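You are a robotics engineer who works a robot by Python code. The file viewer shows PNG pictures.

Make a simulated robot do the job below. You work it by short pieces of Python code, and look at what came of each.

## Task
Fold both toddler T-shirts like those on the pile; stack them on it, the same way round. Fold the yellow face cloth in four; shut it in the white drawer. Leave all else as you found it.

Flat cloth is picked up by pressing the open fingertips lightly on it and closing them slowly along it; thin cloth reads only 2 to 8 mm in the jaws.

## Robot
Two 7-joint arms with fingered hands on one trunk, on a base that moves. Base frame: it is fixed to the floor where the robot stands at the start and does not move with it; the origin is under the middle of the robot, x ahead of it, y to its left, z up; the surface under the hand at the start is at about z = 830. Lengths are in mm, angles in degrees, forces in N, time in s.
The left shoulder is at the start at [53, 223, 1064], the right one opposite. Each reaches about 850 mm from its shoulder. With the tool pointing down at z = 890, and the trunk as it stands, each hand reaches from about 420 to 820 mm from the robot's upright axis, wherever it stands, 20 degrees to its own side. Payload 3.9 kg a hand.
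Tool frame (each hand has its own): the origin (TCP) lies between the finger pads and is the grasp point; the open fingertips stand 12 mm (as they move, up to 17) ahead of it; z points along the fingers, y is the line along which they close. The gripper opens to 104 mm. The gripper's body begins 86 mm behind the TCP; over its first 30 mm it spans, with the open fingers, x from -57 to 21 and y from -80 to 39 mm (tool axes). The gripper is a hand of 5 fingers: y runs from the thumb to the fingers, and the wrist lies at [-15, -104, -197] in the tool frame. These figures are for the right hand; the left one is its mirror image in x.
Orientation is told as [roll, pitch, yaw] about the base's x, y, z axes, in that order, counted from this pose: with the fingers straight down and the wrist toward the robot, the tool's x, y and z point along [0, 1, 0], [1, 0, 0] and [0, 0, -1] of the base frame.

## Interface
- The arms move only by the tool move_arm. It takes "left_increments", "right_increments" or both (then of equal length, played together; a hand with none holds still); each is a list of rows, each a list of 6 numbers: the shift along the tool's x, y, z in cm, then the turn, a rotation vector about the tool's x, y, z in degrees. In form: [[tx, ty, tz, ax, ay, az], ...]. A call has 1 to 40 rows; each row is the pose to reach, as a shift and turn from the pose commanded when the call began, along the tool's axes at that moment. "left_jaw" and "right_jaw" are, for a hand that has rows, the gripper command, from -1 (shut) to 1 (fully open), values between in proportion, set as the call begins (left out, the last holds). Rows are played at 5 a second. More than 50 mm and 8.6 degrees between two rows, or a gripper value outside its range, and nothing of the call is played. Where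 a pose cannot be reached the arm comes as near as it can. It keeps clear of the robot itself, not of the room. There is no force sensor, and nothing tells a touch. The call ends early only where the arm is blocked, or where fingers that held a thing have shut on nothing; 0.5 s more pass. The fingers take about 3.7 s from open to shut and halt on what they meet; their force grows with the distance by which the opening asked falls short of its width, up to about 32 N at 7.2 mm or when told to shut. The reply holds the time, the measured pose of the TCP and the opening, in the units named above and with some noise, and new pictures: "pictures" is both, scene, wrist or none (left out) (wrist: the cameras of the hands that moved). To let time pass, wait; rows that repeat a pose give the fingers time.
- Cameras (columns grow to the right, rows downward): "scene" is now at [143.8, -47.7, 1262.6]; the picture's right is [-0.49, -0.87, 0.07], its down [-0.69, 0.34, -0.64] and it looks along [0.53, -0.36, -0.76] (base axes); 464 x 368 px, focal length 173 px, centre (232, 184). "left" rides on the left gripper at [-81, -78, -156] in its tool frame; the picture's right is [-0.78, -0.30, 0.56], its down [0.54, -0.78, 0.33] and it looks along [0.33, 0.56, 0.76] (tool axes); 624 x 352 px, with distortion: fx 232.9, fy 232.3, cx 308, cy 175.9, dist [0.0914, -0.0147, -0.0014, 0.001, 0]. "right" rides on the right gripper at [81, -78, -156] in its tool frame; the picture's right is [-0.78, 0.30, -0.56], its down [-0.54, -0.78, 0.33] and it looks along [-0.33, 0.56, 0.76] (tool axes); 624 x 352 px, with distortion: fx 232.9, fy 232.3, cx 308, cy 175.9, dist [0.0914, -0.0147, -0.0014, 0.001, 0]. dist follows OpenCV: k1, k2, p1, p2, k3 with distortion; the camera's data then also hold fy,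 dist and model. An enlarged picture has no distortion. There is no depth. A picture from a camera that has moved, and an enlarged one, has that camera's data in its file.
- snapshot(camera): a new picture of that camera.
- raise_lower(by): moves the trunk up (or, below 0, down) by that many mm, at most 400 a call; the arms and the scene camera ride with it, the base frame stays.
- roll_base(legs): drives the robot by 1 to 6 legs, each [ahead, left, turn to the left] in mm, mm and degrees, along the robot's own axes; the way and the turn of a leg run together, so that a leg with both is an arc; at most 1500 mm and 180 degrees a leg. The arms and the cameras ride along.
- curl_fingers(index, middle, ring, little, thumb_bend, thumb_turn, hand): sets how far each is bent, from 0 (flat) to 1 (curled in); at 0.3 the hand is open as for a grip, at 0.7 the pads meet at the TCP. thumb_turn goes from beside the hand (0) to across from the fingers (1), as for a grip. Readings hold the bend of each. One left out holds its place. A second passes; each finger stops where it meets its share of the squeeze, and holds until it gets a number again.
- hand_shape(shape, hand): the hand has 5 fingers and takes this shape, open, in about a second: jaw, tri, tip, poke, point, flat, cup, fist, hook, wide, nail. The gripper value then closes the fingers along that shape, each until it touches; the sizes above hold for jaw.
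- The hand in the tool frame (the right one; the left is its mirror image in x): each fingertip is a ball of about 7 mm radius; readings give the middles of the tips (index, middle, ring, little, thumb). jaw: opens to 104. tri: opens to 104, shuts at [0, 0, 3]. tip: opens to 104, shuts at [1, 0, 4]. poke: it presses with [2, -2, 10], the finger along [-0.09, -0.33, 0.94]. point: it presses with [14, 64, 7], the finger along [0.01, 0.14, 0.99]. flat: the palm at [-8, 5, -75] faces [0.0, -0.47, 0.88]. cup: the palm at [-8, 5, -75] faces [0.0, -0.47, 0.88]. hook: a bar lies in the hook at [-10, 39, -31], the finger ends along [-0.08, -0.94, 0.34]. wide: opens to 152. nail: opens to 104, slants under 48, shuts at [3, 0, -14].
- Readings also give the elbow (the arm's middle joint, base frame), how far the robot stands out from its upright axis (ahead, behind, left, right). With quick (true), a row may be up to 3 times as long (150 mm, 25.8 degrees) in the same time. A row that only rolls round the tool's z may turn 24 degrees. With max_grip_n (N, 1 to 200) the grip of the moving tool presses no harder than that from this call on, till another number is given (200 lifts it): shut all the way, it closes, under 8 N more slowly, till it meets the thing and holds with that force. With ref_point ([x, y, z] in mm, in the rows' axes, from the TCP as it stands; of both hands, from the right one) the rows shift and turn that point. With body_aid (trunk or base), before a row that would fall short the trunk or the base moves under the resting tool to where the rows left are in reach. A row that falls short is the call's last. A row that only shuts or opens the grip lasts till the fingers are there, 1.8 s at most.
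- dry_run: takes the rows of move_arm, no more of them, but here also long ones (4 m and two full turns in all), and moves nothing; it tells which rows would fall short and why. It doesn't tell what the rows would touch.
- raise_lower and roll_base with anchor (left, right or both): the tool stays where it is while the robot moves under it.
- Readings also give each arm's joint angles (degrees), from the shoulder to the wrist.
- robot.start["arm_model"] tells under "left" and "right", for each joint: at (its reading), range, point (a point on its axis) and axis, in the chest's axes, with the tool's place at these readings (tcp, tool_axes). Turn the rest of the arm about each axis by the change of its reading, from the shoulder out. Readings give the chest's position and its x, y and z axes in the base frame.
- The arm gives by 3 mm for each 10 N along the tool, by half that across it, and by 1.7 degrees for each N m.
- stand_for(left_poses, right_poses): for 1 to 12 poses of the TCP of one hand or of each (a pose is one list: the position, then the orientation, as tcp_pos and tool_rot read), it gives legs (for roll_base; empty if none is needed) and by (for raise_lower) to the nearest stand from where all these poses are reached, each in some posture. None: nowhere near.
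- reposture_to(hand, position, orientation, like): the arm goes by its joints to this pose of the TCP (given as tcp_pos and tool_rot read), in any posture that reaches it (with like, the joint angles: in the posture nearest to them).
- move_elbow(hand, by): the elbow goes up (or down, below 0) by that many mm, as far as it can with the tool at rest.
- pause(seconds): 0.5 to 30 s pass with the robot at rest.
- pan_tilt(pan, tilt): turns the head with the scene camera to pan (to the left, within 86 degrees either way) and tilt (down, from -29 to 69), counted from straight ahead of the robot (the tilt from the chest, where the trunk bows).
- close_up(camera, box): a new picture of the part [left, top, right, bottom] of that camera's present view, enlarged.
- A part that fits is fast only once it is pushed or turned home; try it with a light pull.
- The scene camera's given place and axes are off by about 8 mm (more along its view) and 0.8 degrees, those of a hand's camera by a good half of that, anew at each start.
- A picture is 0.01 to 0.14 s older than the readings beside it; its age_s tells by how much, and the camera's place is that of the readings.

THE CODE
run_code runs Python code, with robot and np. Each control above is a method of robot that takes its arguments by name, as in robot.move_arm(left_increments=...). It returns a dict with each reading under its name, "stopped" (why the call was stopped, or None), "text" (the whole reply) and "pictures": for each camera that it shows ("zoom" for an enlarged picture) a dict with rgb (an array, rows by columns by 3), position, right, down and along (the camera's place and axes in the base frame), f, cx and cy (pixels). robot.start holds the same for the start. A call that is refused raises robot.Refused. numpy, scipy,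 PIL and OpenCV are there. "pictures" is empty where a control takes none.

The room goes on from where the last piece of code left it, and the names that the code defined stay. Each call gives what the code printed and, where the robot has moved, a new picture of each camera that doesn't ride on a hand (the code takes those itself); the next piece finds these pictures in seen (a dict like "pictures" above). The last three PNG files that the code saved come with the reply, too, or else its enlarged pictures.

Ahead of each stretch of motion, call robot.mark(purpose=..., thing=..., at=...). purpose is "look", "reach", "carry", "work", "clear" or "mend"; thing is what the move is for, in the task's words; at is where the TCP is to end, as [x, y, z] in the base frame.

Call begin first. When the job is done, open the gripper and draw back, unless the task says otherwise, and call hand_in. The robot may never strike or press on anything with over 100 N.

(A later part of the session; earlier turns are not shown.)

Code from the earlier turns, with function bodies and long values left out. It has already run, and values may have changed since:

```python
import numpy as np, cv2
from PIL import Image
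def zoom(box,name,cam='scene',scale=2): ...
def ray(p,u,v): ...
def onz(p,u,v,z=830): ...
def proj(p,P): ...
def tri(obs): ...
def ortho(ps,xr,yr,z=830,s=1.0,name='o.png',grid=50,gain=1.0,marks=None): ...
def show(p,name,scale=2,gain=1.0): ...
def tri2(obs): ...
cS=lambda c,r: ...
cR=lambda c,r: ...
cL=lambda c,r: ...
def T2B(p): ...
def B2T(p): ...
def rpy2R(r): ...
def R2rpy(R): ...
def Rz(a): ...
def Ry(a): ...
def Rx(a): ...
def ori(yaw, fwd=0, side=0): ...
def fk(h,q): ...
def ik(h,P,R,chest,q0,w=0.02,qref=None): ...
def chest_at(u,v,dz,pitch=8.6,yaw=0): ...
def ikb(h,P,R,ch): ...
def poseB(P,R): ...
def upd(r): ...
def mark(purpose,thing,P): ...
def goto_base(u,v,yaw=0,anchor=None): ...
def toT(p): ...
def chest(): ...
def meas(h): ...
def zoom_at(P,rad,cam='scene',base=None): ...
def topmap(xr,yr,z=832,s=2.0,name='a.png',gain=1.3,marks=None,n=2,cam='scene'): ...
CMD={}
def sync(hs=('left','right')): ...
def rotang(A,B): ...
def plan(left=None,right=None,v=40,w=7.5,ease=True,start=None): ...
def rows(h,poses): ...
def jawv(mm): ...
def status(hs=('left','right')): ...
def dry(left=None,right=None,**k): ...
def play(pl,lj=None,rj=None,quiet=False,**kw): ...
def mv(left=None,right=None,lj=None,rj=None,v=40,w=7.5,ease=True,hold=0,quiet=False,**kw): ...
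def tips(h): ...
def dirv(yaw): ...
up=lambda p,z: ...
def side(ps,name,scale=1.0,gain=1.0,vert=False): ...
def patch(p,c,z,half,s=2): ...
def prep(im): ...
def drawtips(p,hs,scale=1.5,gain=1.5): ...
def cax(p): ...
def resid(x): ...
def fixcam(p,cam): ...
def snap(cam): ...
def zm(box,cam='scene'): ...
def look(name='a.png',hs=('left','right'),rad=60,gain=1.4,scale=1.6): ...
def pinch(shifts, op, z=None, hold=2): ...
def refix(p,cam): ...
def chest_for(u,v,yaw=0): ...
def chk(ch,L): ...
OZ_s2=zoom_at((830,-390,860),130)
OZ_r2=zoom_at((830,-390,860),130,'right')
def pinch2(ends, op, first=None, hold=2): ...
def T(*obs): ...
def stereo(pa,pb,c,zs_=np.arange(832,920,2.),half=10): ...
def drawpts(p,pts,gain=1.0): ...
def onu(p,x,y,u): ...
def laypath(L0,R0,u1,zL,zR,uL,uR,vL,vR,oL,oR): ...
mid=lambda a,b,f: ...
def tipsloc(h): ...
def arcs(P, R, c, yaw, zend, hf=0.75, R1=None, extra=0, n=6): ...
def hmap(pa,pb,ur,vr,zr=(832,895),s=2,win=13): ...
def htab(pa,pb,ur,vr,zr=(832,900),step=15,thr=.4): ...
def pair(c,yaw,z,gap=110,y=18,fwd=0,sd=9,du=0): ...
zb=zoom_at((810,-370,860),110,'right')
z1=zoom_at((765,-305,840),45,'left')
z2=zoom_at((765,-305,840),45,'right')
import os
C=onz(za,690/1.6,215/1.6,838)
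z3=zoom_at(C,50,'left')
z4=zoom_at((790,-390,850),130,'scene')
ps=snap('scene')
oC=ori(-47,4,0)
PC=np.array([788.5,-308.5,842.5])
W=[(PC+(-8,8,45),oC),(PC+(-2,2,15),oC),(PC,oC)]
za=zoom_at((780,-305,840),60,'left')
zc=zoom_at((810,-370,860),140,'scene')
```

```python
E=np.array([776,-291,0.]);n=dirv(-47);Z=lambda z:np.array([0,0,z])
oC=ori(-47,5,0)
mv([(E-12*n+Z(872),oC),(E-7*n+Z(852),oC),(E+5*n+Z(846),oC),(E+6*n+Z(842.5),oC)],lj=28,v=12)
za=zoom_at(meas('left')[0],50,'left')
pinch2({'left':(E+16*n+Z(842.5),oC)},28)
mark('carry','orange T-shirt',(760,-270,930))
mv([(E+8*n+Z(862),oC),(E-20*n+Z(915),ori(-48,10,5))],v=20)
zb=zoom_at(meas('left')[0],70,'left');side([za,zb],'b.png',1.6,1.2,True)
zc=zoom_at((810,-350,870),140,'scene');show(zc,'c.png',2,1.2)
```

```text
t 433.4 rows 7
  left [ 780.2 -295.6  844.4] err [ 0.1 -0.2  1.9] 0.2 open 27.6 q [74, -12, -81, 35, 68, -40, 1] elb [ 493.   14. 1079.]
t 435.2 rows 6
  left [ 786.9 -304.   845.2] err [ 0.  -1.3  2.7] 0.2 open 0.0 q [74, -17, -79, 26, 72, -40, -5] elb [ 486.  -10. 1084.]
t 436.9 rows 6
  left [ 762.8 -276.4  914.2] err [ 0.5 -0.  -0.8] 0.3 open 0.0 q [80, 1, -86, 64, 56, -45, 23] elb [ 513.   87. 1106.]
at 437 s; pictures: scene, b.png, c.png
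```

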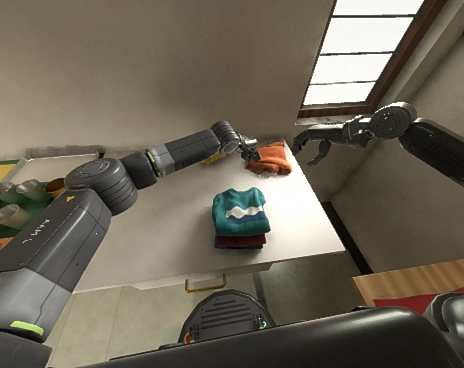

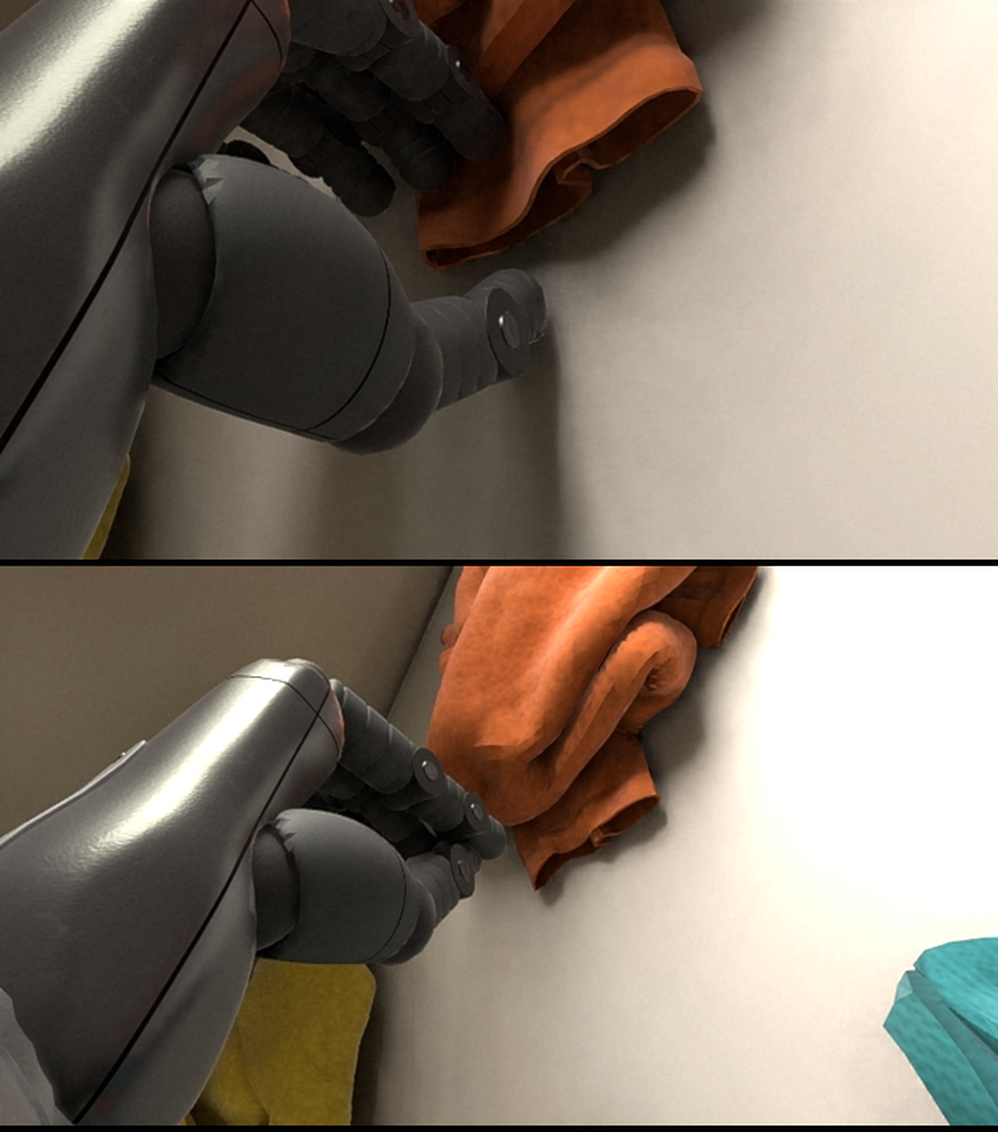

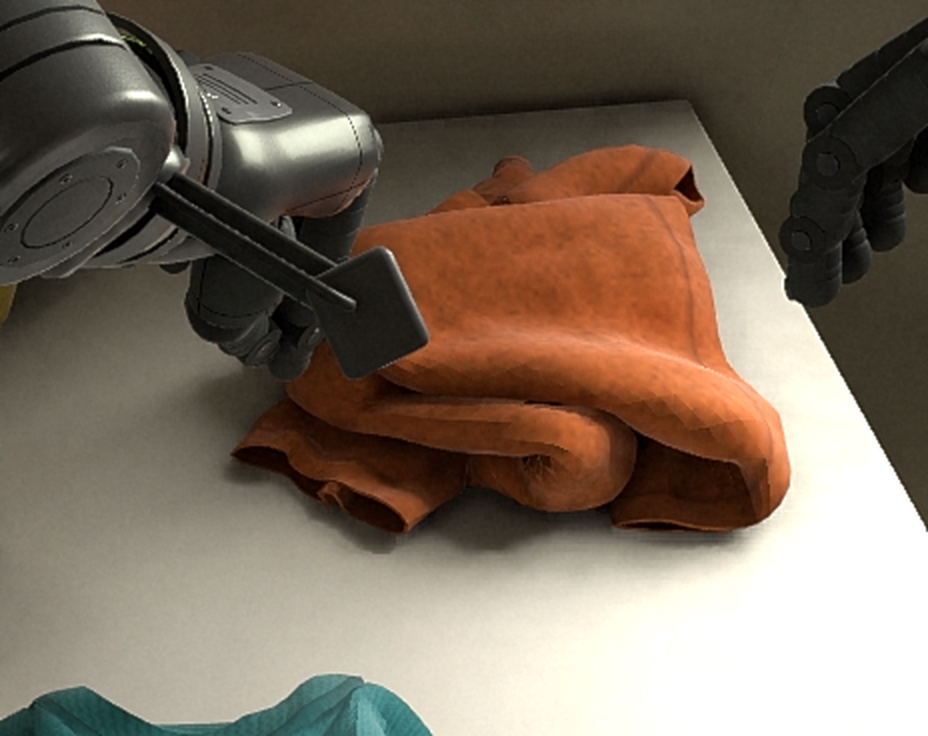

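```python
za=zoom_at((775,-305,840),60,'left')
oC=ori(45,-2,0)
mark('mend','orange T-shirt cuff',(786,-297,843))
Lw=[((720,-190,970),ori(-48,10,5)),((660,-60,1000),ori(-50,10,5))]
Rw=[((700,-385,985),ori(40,4,2)),((776,-292,890),oC)]
mv(Lw,Rw,lj=80,rj=48,v=35)
zb=zoom_at((775,-305,840),60,'right')
ortho([za],(720,850),(-370,-240),838,4,'a.png',gain=1.2);ortho([zb],(720,850),(-370,-240),838,4,'c.png',gain=1.2)
side([np.array(Image.open('a.png').convert('RGB')),np.array(Image.open('c.png').convert('RGB'))],'a.png',1,1)
show(zb,'b.png',1.6,1.2);zc=zoom_at((800,-330,860),100,'scene');show(zc,'c.png',2,1.2)
print(tips('right').round())
```

```text
t 439.5 rows 9
  left [ 660.2  -59.5 1000.2] err [0.2 0.5 0.2] 0.2 open 78.3 q [85, 44, -81, 113, 65, -53, 24] elb [ 440.  317. 1148.]
  right [ 776.8 -291.2  889.9] err [ 0.8  0.8 -0.1] 0.2 open 47.4 q [71, 36, -68, 72, 79, -59, -14] elb [ 452. -518. 1082.]
[[ 795. -265.  885.]
 [ 807. -278.  885.]
 [ 820. -290.  889.]
 [ 831. -298.  900.]
 [ 754. -313.  888.]]
at 440 s; pictures: scene, a.png, b.png, c.png
```

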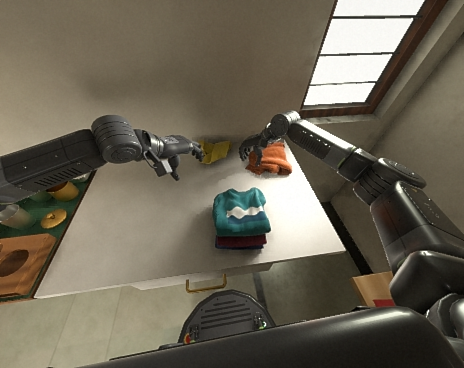

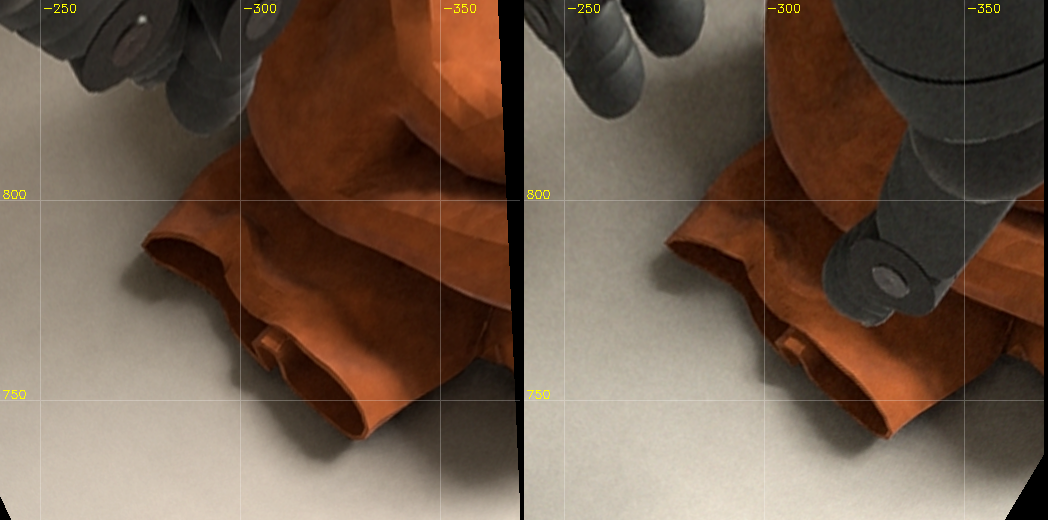

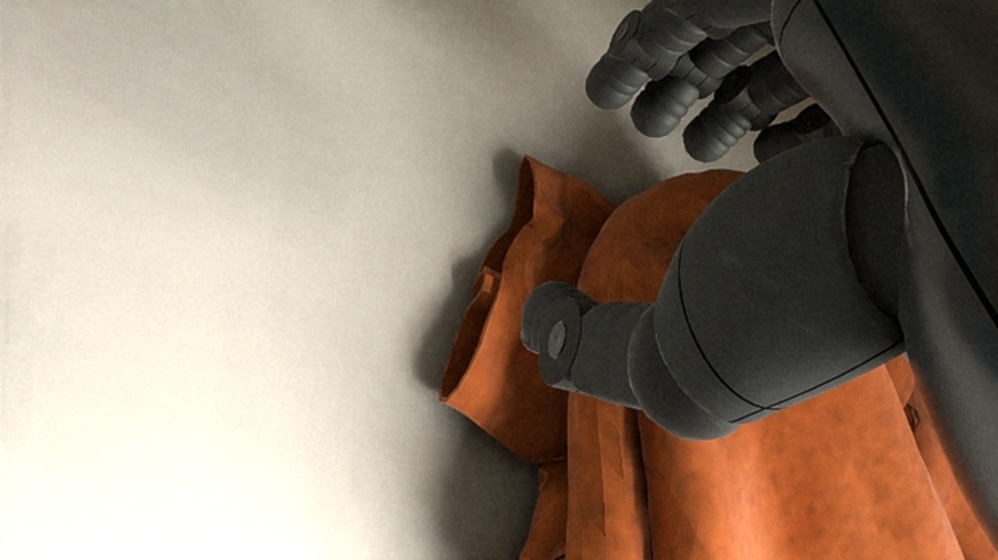

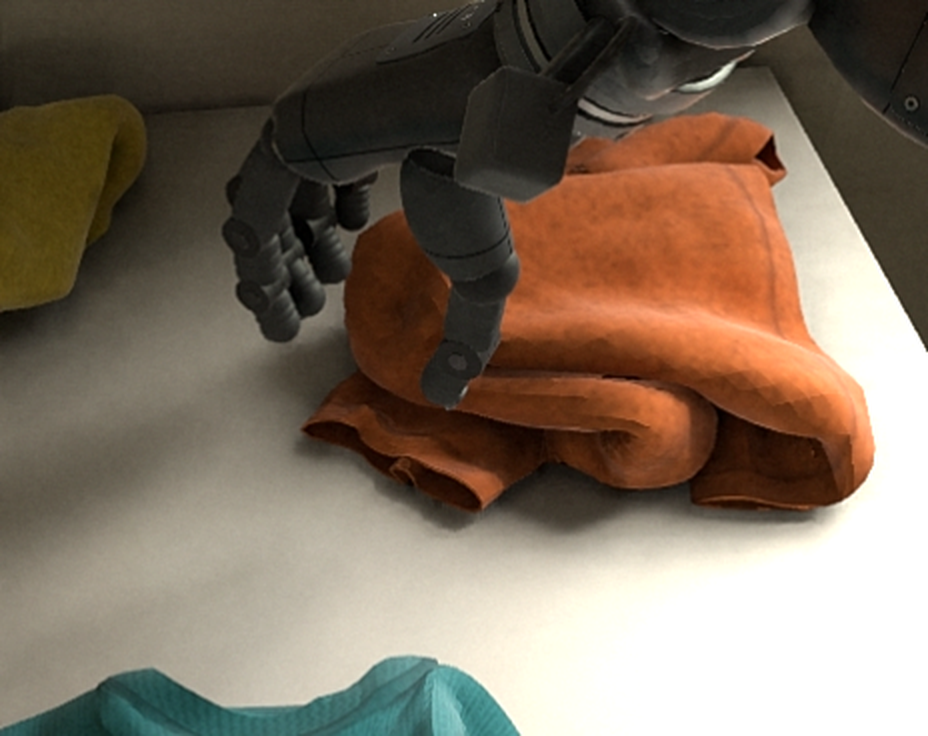

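```python
oC=ori(45,-4,2);PC=np.array([786,-295,843.])
mv([],[(PC+(-4,4,22),oC),(PC+(0,0,8),oC),(PC,oC)],rj=39,v=14,hold=1)
print(tips('right').round(1))
pinch2({'right':(PC-14*dirv(45)+(0,0,-.5),ori(45,-12,2))},39)
print(tips('right').round(1))
za=zoom_at(meas('right')[0],50,'right')
mark('carry','orange T-shirt',(770,-290,930))
mv([],[((775,-302,870),ori(45,-8,2)),((772,-292,925),ori(45,0,0))],v=20)
zb=zoom_at(meas('right')[0],70,'right');side([za,zb],'b.png',1.6,1.2,True)
zc=zoom_at((810,-350,870),140,'scene');show(zc,'c.png',2,1.2)
```

```text
t 440.9 rows 6
  right [ 787.  -293.8  843.9] err [1.  1.2 0.9] 0.3 open 39.0 q [68, 31, -68, 62, 81, -57, -21] elb [ 459. -496. 1065.]
[[ 800.5 -270.5  838. ]
 [ 812.7 -283.2  838.5]
 [ 826.6 -293.6  841.1]
 [ 839.  -302.4  852.5]
 [ 766.6 -313.3  843.1]]
t 443.0 rows 8
  right [ 777.5 -303.8  844.4] err [1.4 1.1 1.9] 0.2 open 0.0 q [72, 29, -70, 58, 80, -65, -20] elb [ 470. -483. 1076.]
[[ 777.8 -294.4  838.5]
 [ 789.6 -307.6  837.9]
 [ 796.7 -324.   842.8]
 [ 811.2 -331.4  854.1]
 [ 771.2 -310.1  842.6]]
t 445.0 rows 6
  right [ 772.1 -291.   925.3] err [0.1 1.  0.3] 0.1 open 0.0 q [73, 38, -67, 77, 80, -61, -12] elb [ 448. -530. 1093.]
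at 446 s; pictures: scene, b.png, c.png
```

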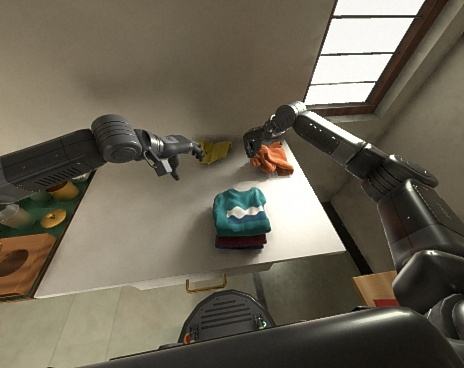

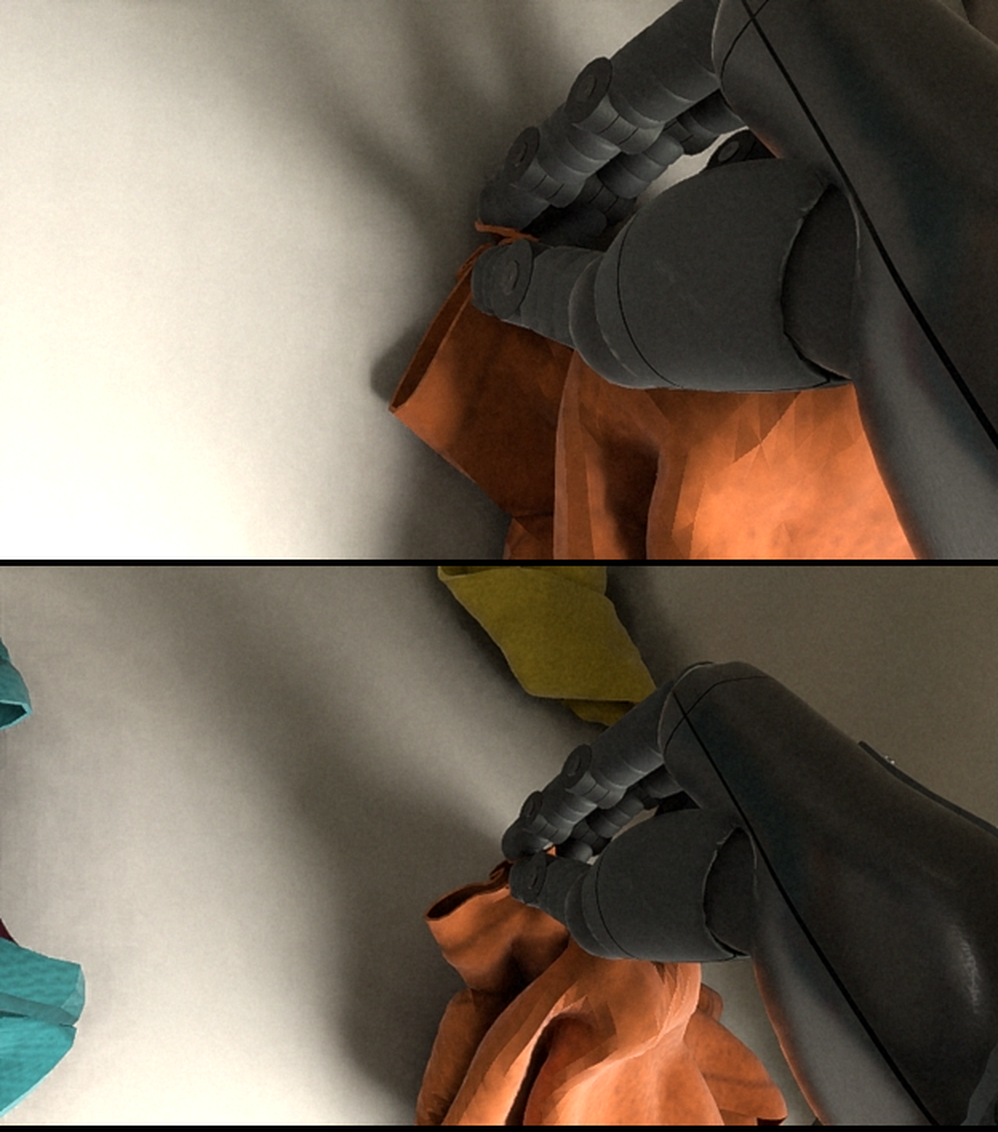

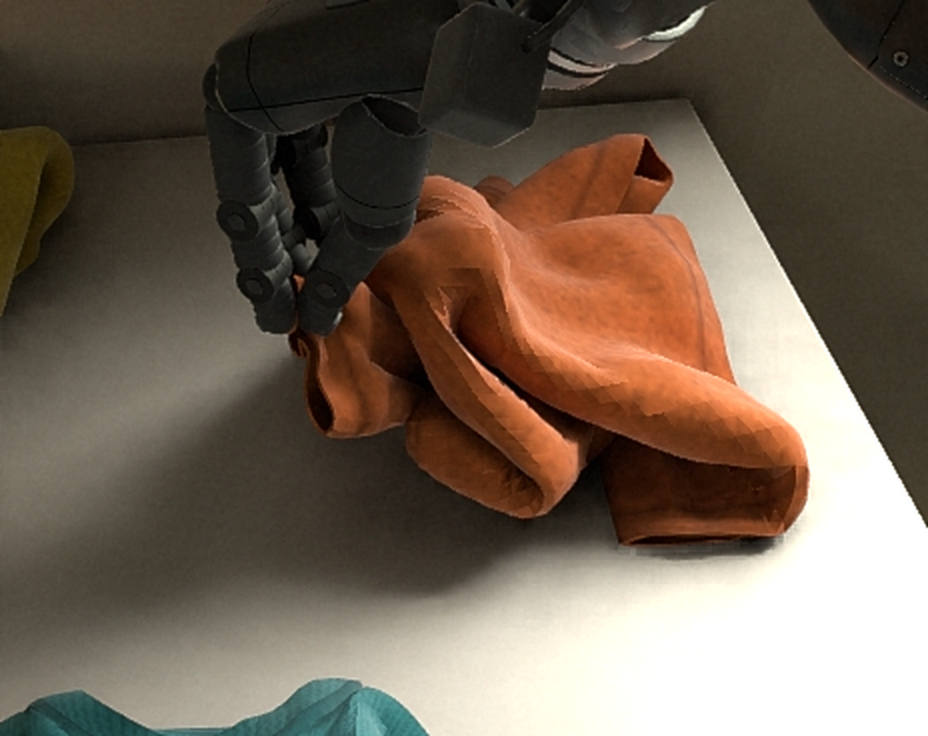

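```python
Rw=[((772,-245,990),ori(45,6,-4)),((768,-235,1130),ori(46,20,-15)),((758,-225,1280),ori(48,35,-28)),((745,-200,1410),ori(50,48,-38))]
Lw=[((640,-20,1000),ori(-50,10,5)),((620,20,1000),ori(-50,10,5)),((600,50,1000),ori(-50,10,5)),((590,70,1000),ori(-50,10,5))]
r=dry(Lw,Rw);print(r['text'][:100])
if 'every row' in r['text']:
    mark('carry','orange T-shirt',Rw[-1][0])
    mv(Lw,Rw,v=32,hold=2)
    zc=zm([150,0,400,200],'scene');show(zc,'c.png',2,1.3)
    zb=snap('right');za=snap('left');side([za,zb],'b.png',1.6,1.2,True)
```

```text
dry 14 every row is in reach
left fingertips at the last pose, as now bent (base frame): [[596.0, -157.0, 1003.0], [612.0, -150.0, 1005.0], [627.0, -143.0, 1010.0], [639.0, -137.0, 1027.0], [566.0, -68.0, 988.0]]
right fingertips at the last pose, as now bent (base frame): [[657.0, -408.0, 1408.0], [657.0, -424.0, 1416.0], [651.0, -440.0, 1421.0], [643.0, -450.0, 1435.0], [650.0, -419.0, 1405.0]]
every row is in reach
left fingertips at the last pose, as now bent (base frame): [[596.0, -157.0, 1
t 454.6 rows 19
  left [589.6  69.5 999.8] err [-0.4 -0.5 -0.2] 0.2 open 78.3 q [84, 72, -80, 128, 78, -47, 9] elb [ 310.  409. 1161.]
  right [ 745.4 -199.5 1409.5] err [ 0.4  0.5 -0.5] 0.2 open 0.0 q [104, 31, -54, 98, 42, -64, 22] elb [ 470. -499. 1248.]
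at 455 s; pictures: scene, c.png, b.png
```

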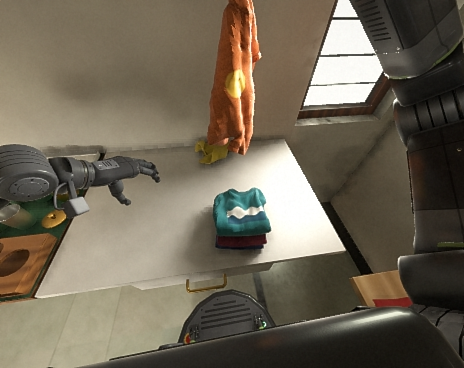

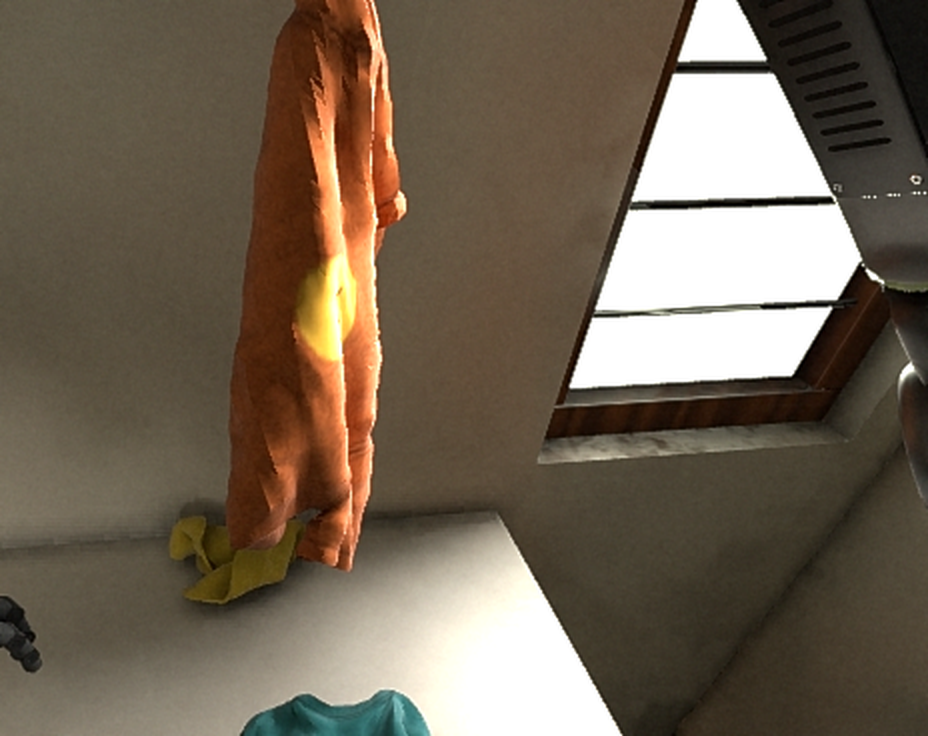

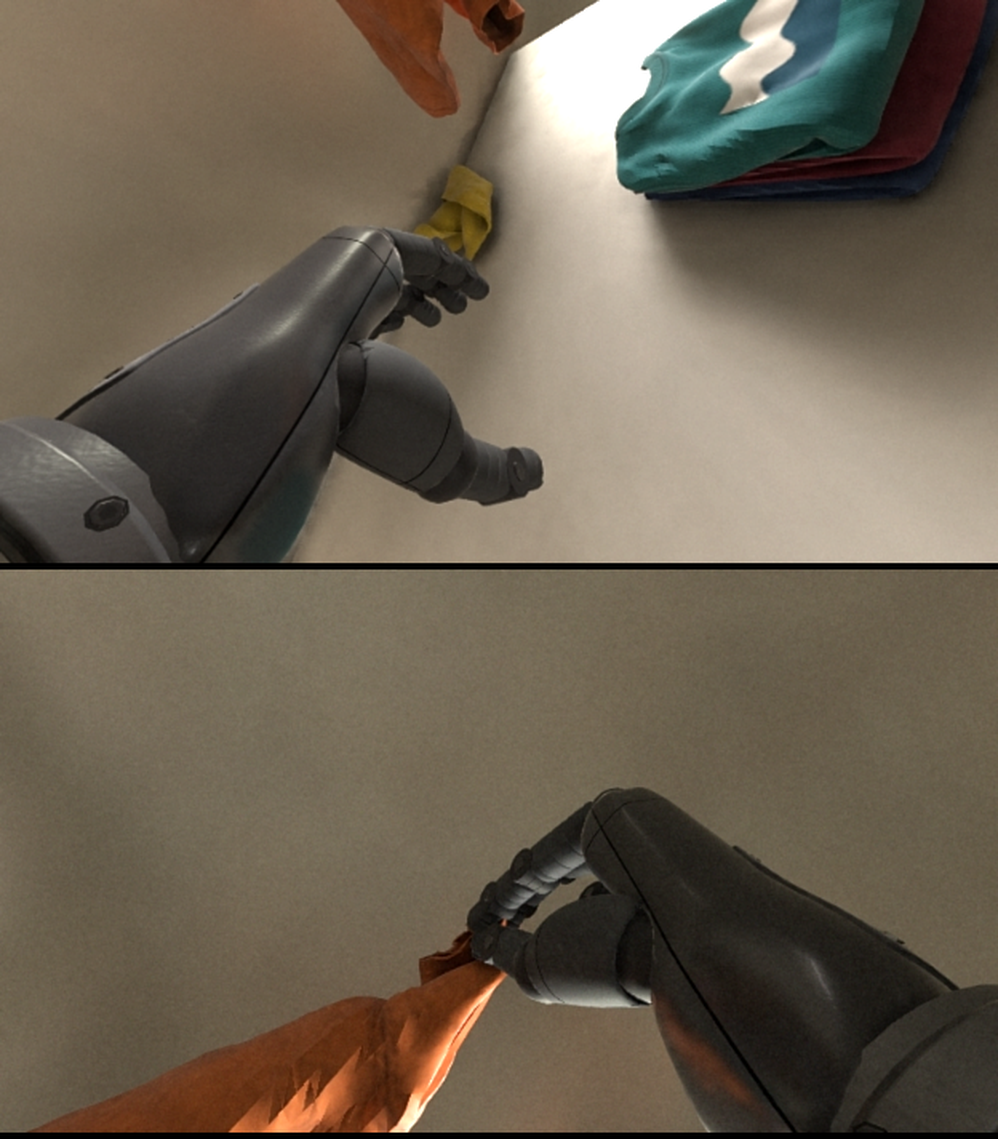

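```python
mark('carry','orange T-shirt',(620,315,858))
goto_base(168,90);sync()
Rw=[((730,-15,1330),ori(52,40,-32)),((722,45,1235),ori(55,32,-25)),((695,150,1105),ori(60,22,-15)),((655,250,970),ori(66,10,-6)),((625,305,885),ori(70,4,0)),((620,315,856),ori(70,2,0))]
oA=ori(-60,5,0)
Lw=[((540,330,1040),oA),((510,400,1060),oA),((490,450,1080),oA),((480,490,1090),oA),((480,500,1090),oA),((480,500,1090),oA)]
r=dry(Lw,Rw);print(r['text'][:300])
zc=zm([130,20,350,200],'scene');show(zc,'c.png',2,1.3)
if 'every row' in r['text']:
    mv(Lw,Rw,v=28)
    ps=topmap((450,950),(-200,380),845,1.5,'a.png')
    zb=snap('right');za=snap('left');side([za,zb],'b.png',1.6,1.2,True)
```

```text
base [168.  87.   0.] -0.4 None
dry 18 every row is in reach
left fingertips at the last pose, as now bent (base frame): [[612.0, 284.0, 1091.0], [628.0, 288.0, 1091.0], [645.0, 292.0, 1095.0], [660.0, 294.0, 1110.0], [597.0, 378.0, 1083.0]]
right fingertips at the last pose, as now bent (base frame): [[684.0, 122.0, 852.0], [696.0, 115.0, 852.0], [709.0, 97.0, 857.0], [721.0, 89.0, 869.0], [683.0, 110.0, 854.0]]
every row is in reach
left fingertips at the last pose, as now bent (base frame): [[612.0, 284.0, 1091.0], [628.0, 288.0, 1091.0], [645.0, 292.0, 1095.0], [660.0, 294.0, 1110.0], [597.0, 378.0, 1083.0]]
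right fingertips at the last pose, as now bent (base frame): [[684.0, 122.0, 852.0], [696.0, 115.
t 463.8 rows 26
  left [ 479.8  498.5 1090.5] err [-0.2 -1.5  0.5] 0.2 open 78.3 q [92, 102, -71, 110, 128, -80, -48] elb [ 146.  634. 1183.]
  right [619.8 314.3 856.7] err [-0.2 -0.7  0.7] 0.3 open 0.0 q [74, -6, -89, 70, 68, -47, 7] elb [ 500.  -86. 1076.]
at 464 s; pictures: scene, c.png, a.png, b.png
```

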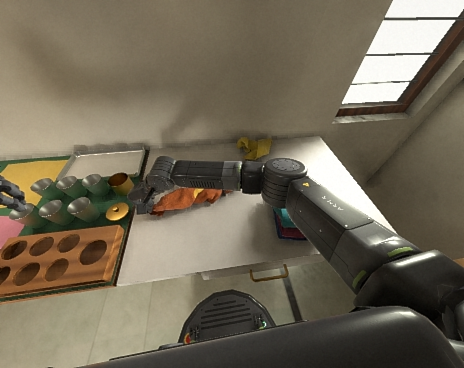

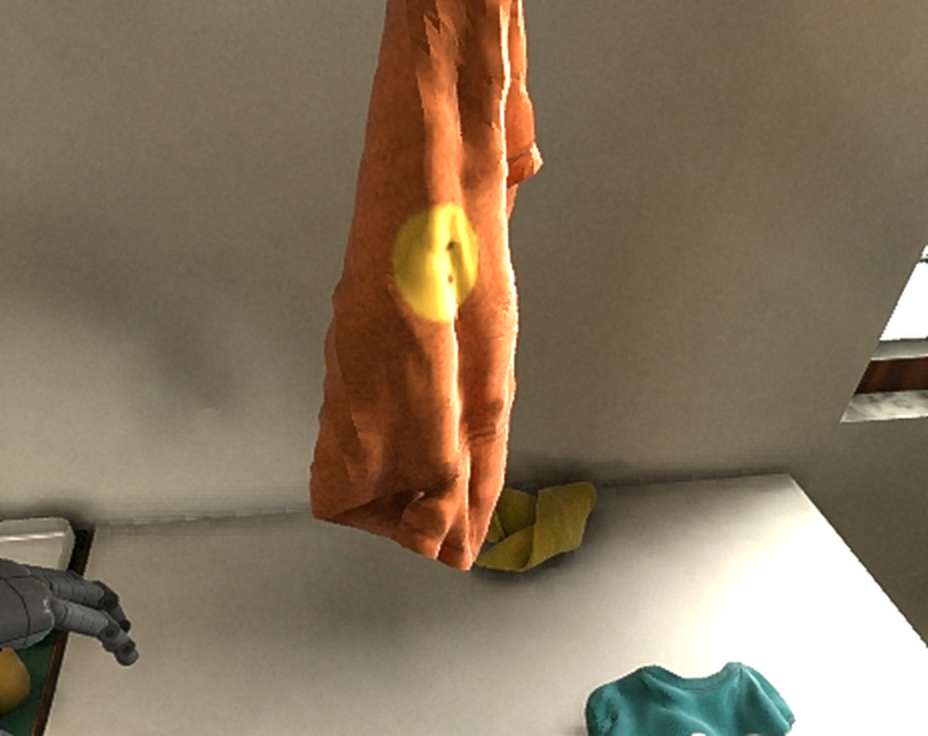

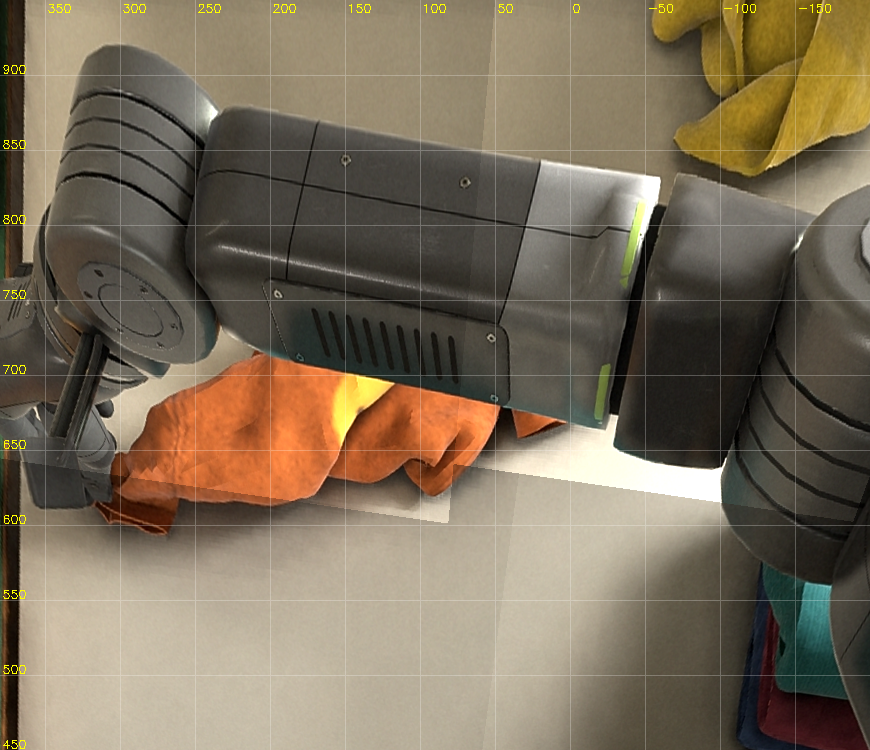

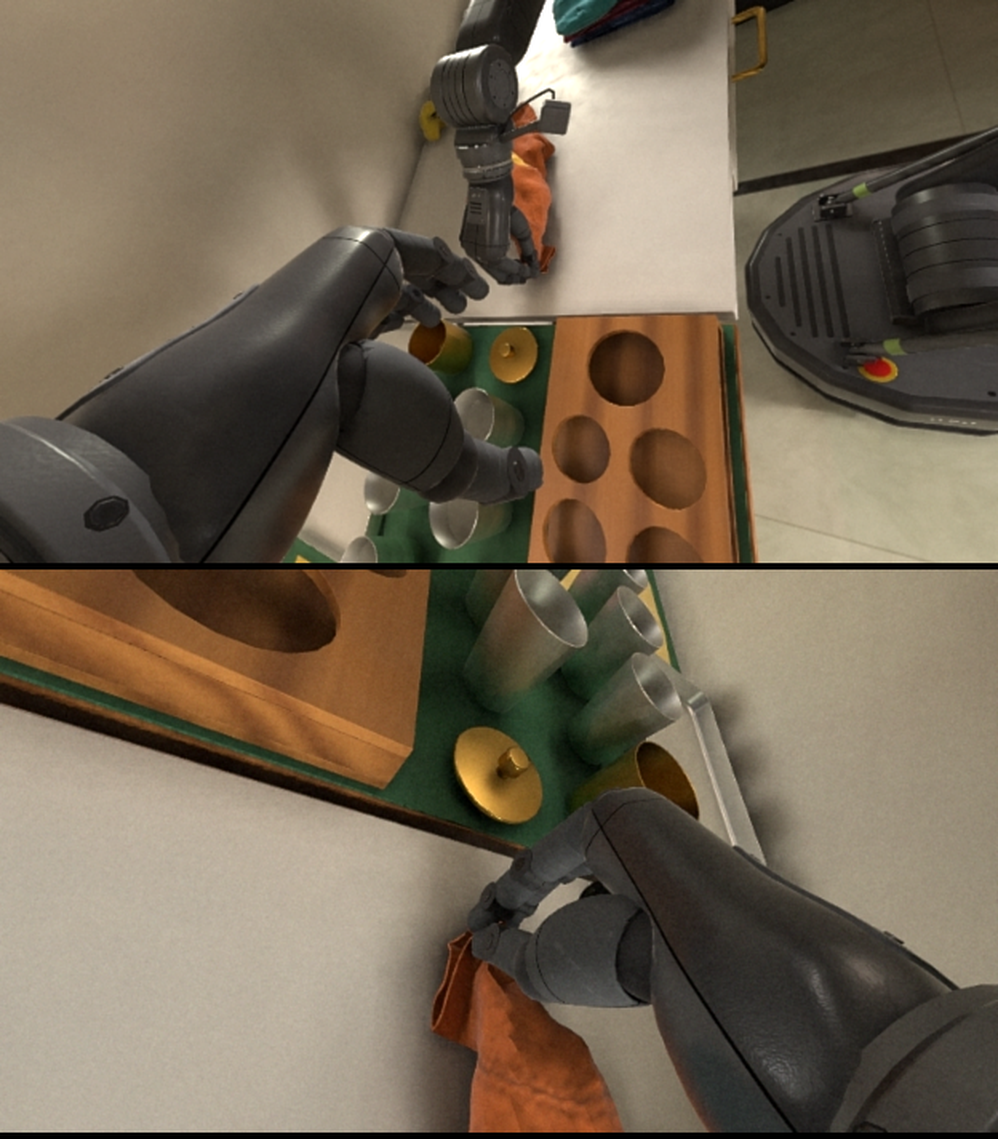

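```python
mark('reach','orange T-shirt cuffs',(690,-40,915))
play({'right':[CMD['right']]*4},rj=44,quiet=True)
Rw=[((620,318,905),ori(70,2,0)),((640,200,965),ori(66,3,0)),((660,40,960),ori(62,4,0)),((665,-55,925),ori(60,4,0))]
Lw=[((480,498,1085),oA),((510,460,1050),oA),((570,370,980),oA),((605,322,910),ori(-60,4,0))]
mv(Lw,Rw,lj=44,v=35)
za=zoom_at((615,300,840),70,'left');zb=zoom_at((700,-10,850),100,'right')
side([za,zb],'b.png',1.6,1.2,True)
zc=zoom_at((700,120,850),220,'scene');show(zc,'c.png',2,1.2)
ps=topmap((520,880),(-150,380),845,1.8,'a.png')
```

```text
t 469.1 rows 14
  left [605.5 321.  910.4] err [ 0.5 -1.   0.4] 0.1 open 43.8 q [78, 70, -87, 111, 100, -44, -27] elb [ 320.  612. 1145.]
  right [665.7 -55.4 925.3] err [ 0.7 -0.4  0.3] 0.4 open 43.8 q [74, 51, -76, 101, 89, -51, -15] elb [ 403. -379. 1110.]
at 469 s; pictures: scene, b.png, c.png, a.png
```

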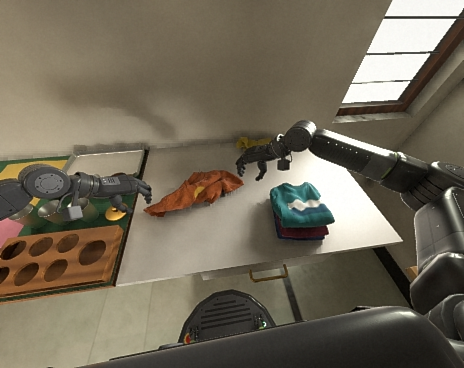

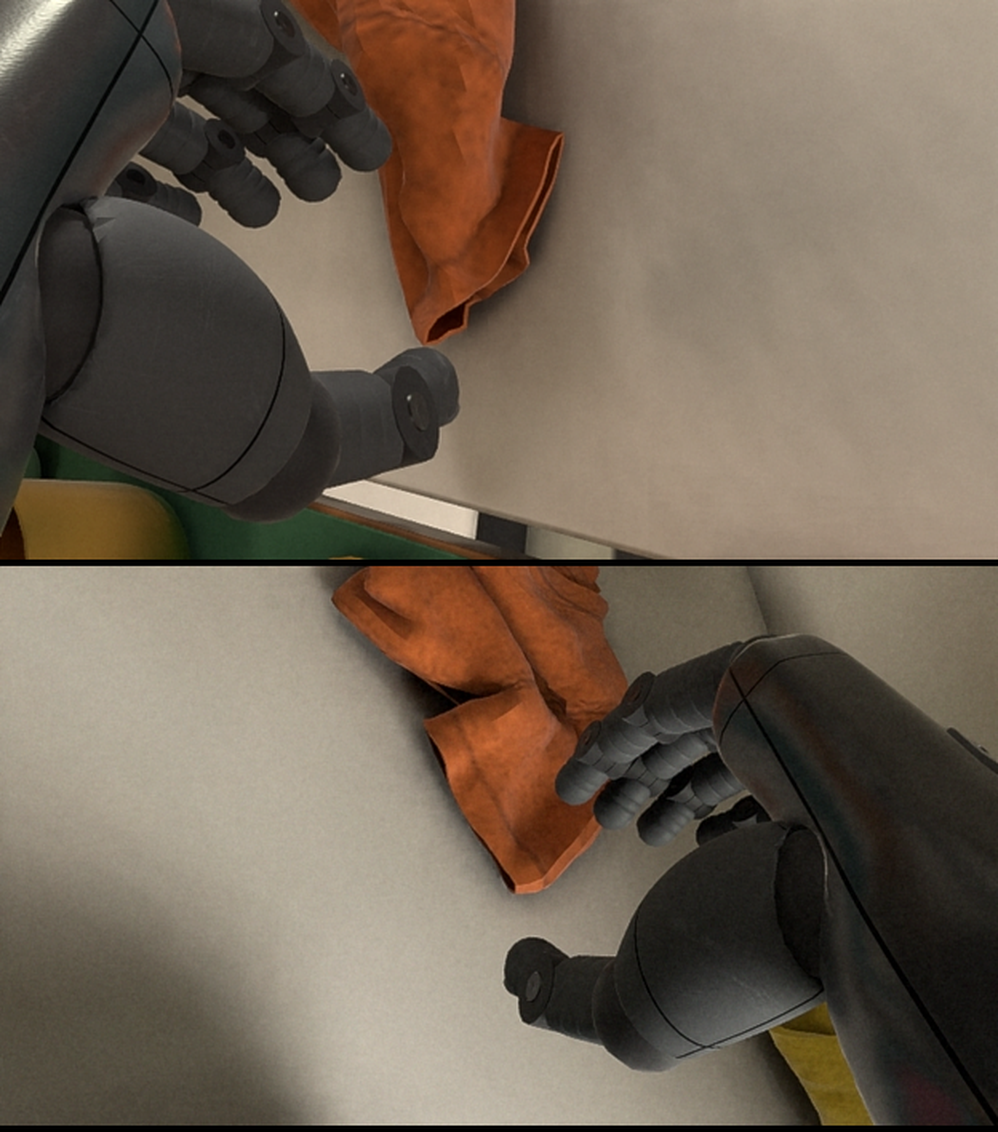

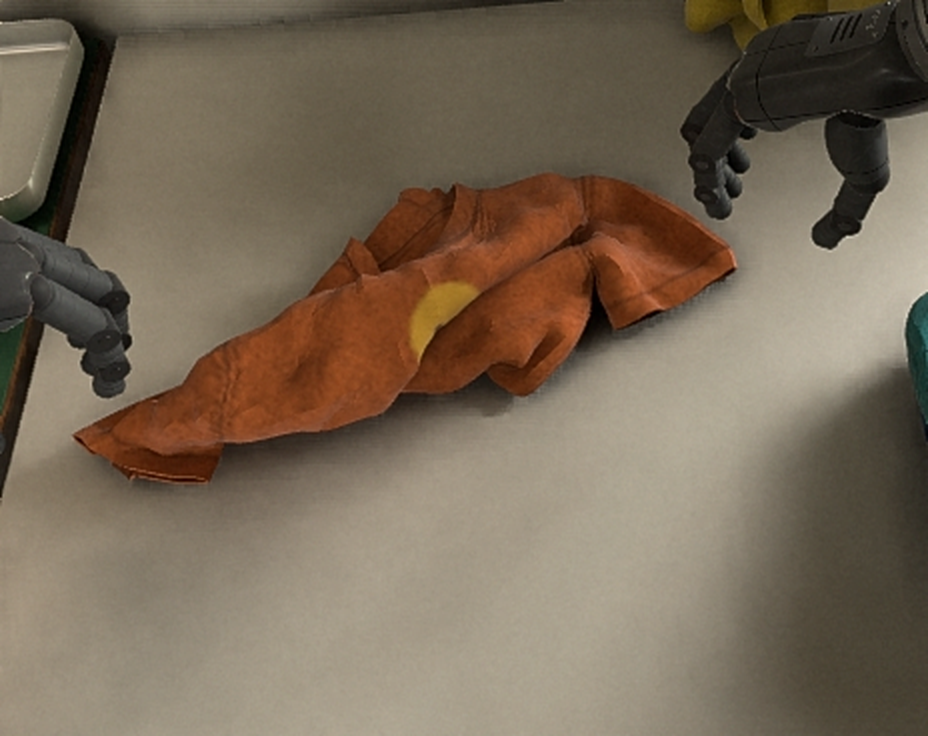

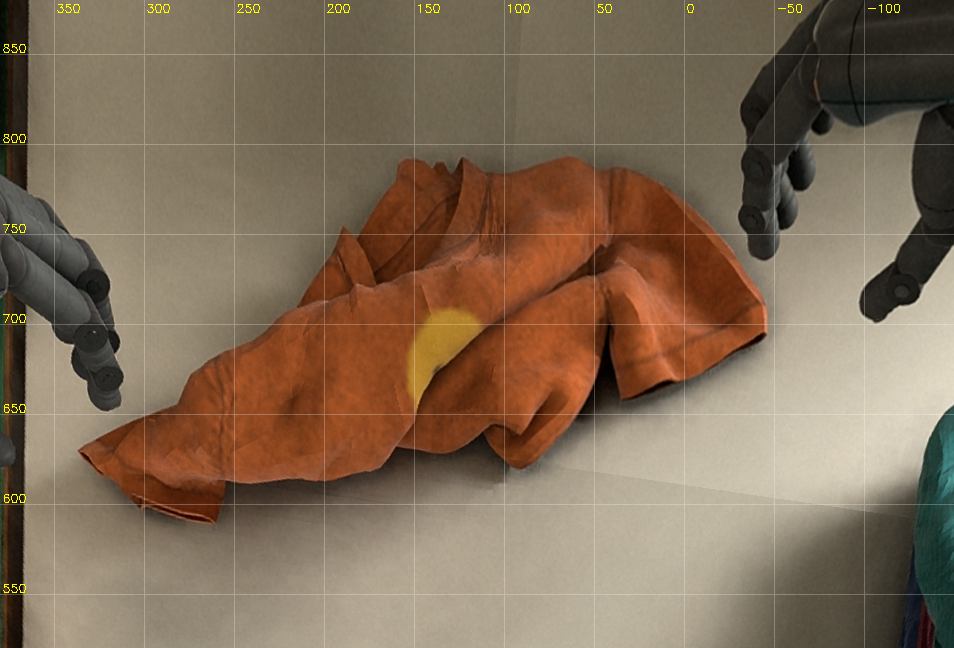

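```python
oL=ori(18,-4,-2);oR=ori(88,5,0)
PL=np.array([639,310,843.]);PR=np.array([710,-27,842.5])
Lw=[((628,315,895),ori(-10,0,0)),(PL+(0,0,18),oL),(PL,oL)];Rw=[((700,-35,895),ori(78,4,0)),(PR+(0,0,18),oR),(PR,oR)]
r=dry(Lw,Rw);print(r['text'][:100])
if 'every row' in r['text']:
    mv(Lw,Rw,lj=35,rj=39,v=18,w=8,hold=1)
    print(tips('left')[[0,1,4]].round(1),tips('right')[[0,1,4]].round(1))
    look('c.png',rad=50,gain=1.3)
    pinch2({'left':(PL-13*dirv(18)+(0,0,-.5),ori(18,-12,-2)),'right':(PR+15*dirv(88)+(0,0,0),ori(88,13,0))},39)
    mark('carry','orange T-shirt',(715,-30,930))
    mv([((630,305,875),ori(14,-6,0)),((650,310,930),ori(0,2,8))],[((712,-15,875),ori(86,10,0)),((715,-35,930),ori(78,12,-5))],v=22)
    look('b.png',rad=70,gain=1.3)
```

```text
dry 12 every row is in reach
left fingertips at the last pose, as now bent (base frame): [[731.0, 97.0, 838.0], [731.0, 114.0, 837.0], [732.0, 131.0, 840.0], [735.0, 146.0, 852.0], [672.0, 102.0, 842.0]]
right fingertips at the last pose, as now bent (base frame): [[674.0, -210.0, 841.0], [690.0, -216.0, 841.0], [705.0, -220.0, 845.0], [719.0, -224.0, 857.0], [660.0, -267.0, 837.0]]
every row is in reach
left fingertips at the last pose, as now bent (base frame): [[731.0, 97.0, 838
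t 472.7 rows 13
  left [639.3 308.8 843.9] err [ 0.3 -1.2  0.9] 0.2 open 35.1 q [70, 53, -88, 115, 38, -77, 88] elb [ 393.  559. 1097.]
  right [711.  -27.9 844.9] err [ 1.  -0.9  2.4] 0.2 open 40.2 q [68, 32, -73, 67, 108, -64, -66] elb [ 457. -295. 1064.]
[[663.4 310.9 839.4]
 [658.7 326.3 840. ]
 [614.5 300.5 842.3]] [[705.4  -1.8 843.3]
 [723.   -2.1 842.5]
 [709.5 -54.1 839.7]]
t 474.8 rows 8
  left [626.9 305.3 843.8] err [ 0.3 -0.6  1.3] 0.1 open 0.0 q [71, 53, -86, 112, 49, -77, 83] elb [ 396.  557. 1100.]
  right [711.8 -13.8 845.9] err [ 1.3 -1.8  3.4] 0.3 open 0.0 q [64, 32, -68, 65, 113, -63, -72] elb [ 450. -293. 1047.]
t 476.8 rows 6
  left [650.8 309.  929.9] err [ 0.8 -1.  -0.1] 0.1 open 0.0 q [81, 55, -87, 121, 42, -80, 68] elb [ 398.  565. 1137.]
  right [715.9 -35.9 930.1] err [ 0.9 -0.9  0.1] 0.6 open 0.0 q [70, 42, -69, 83, 106, -55, -52] elb [ 430. -344. 1088.]
at 477 s; pictures: scene, c.png, b.png
```

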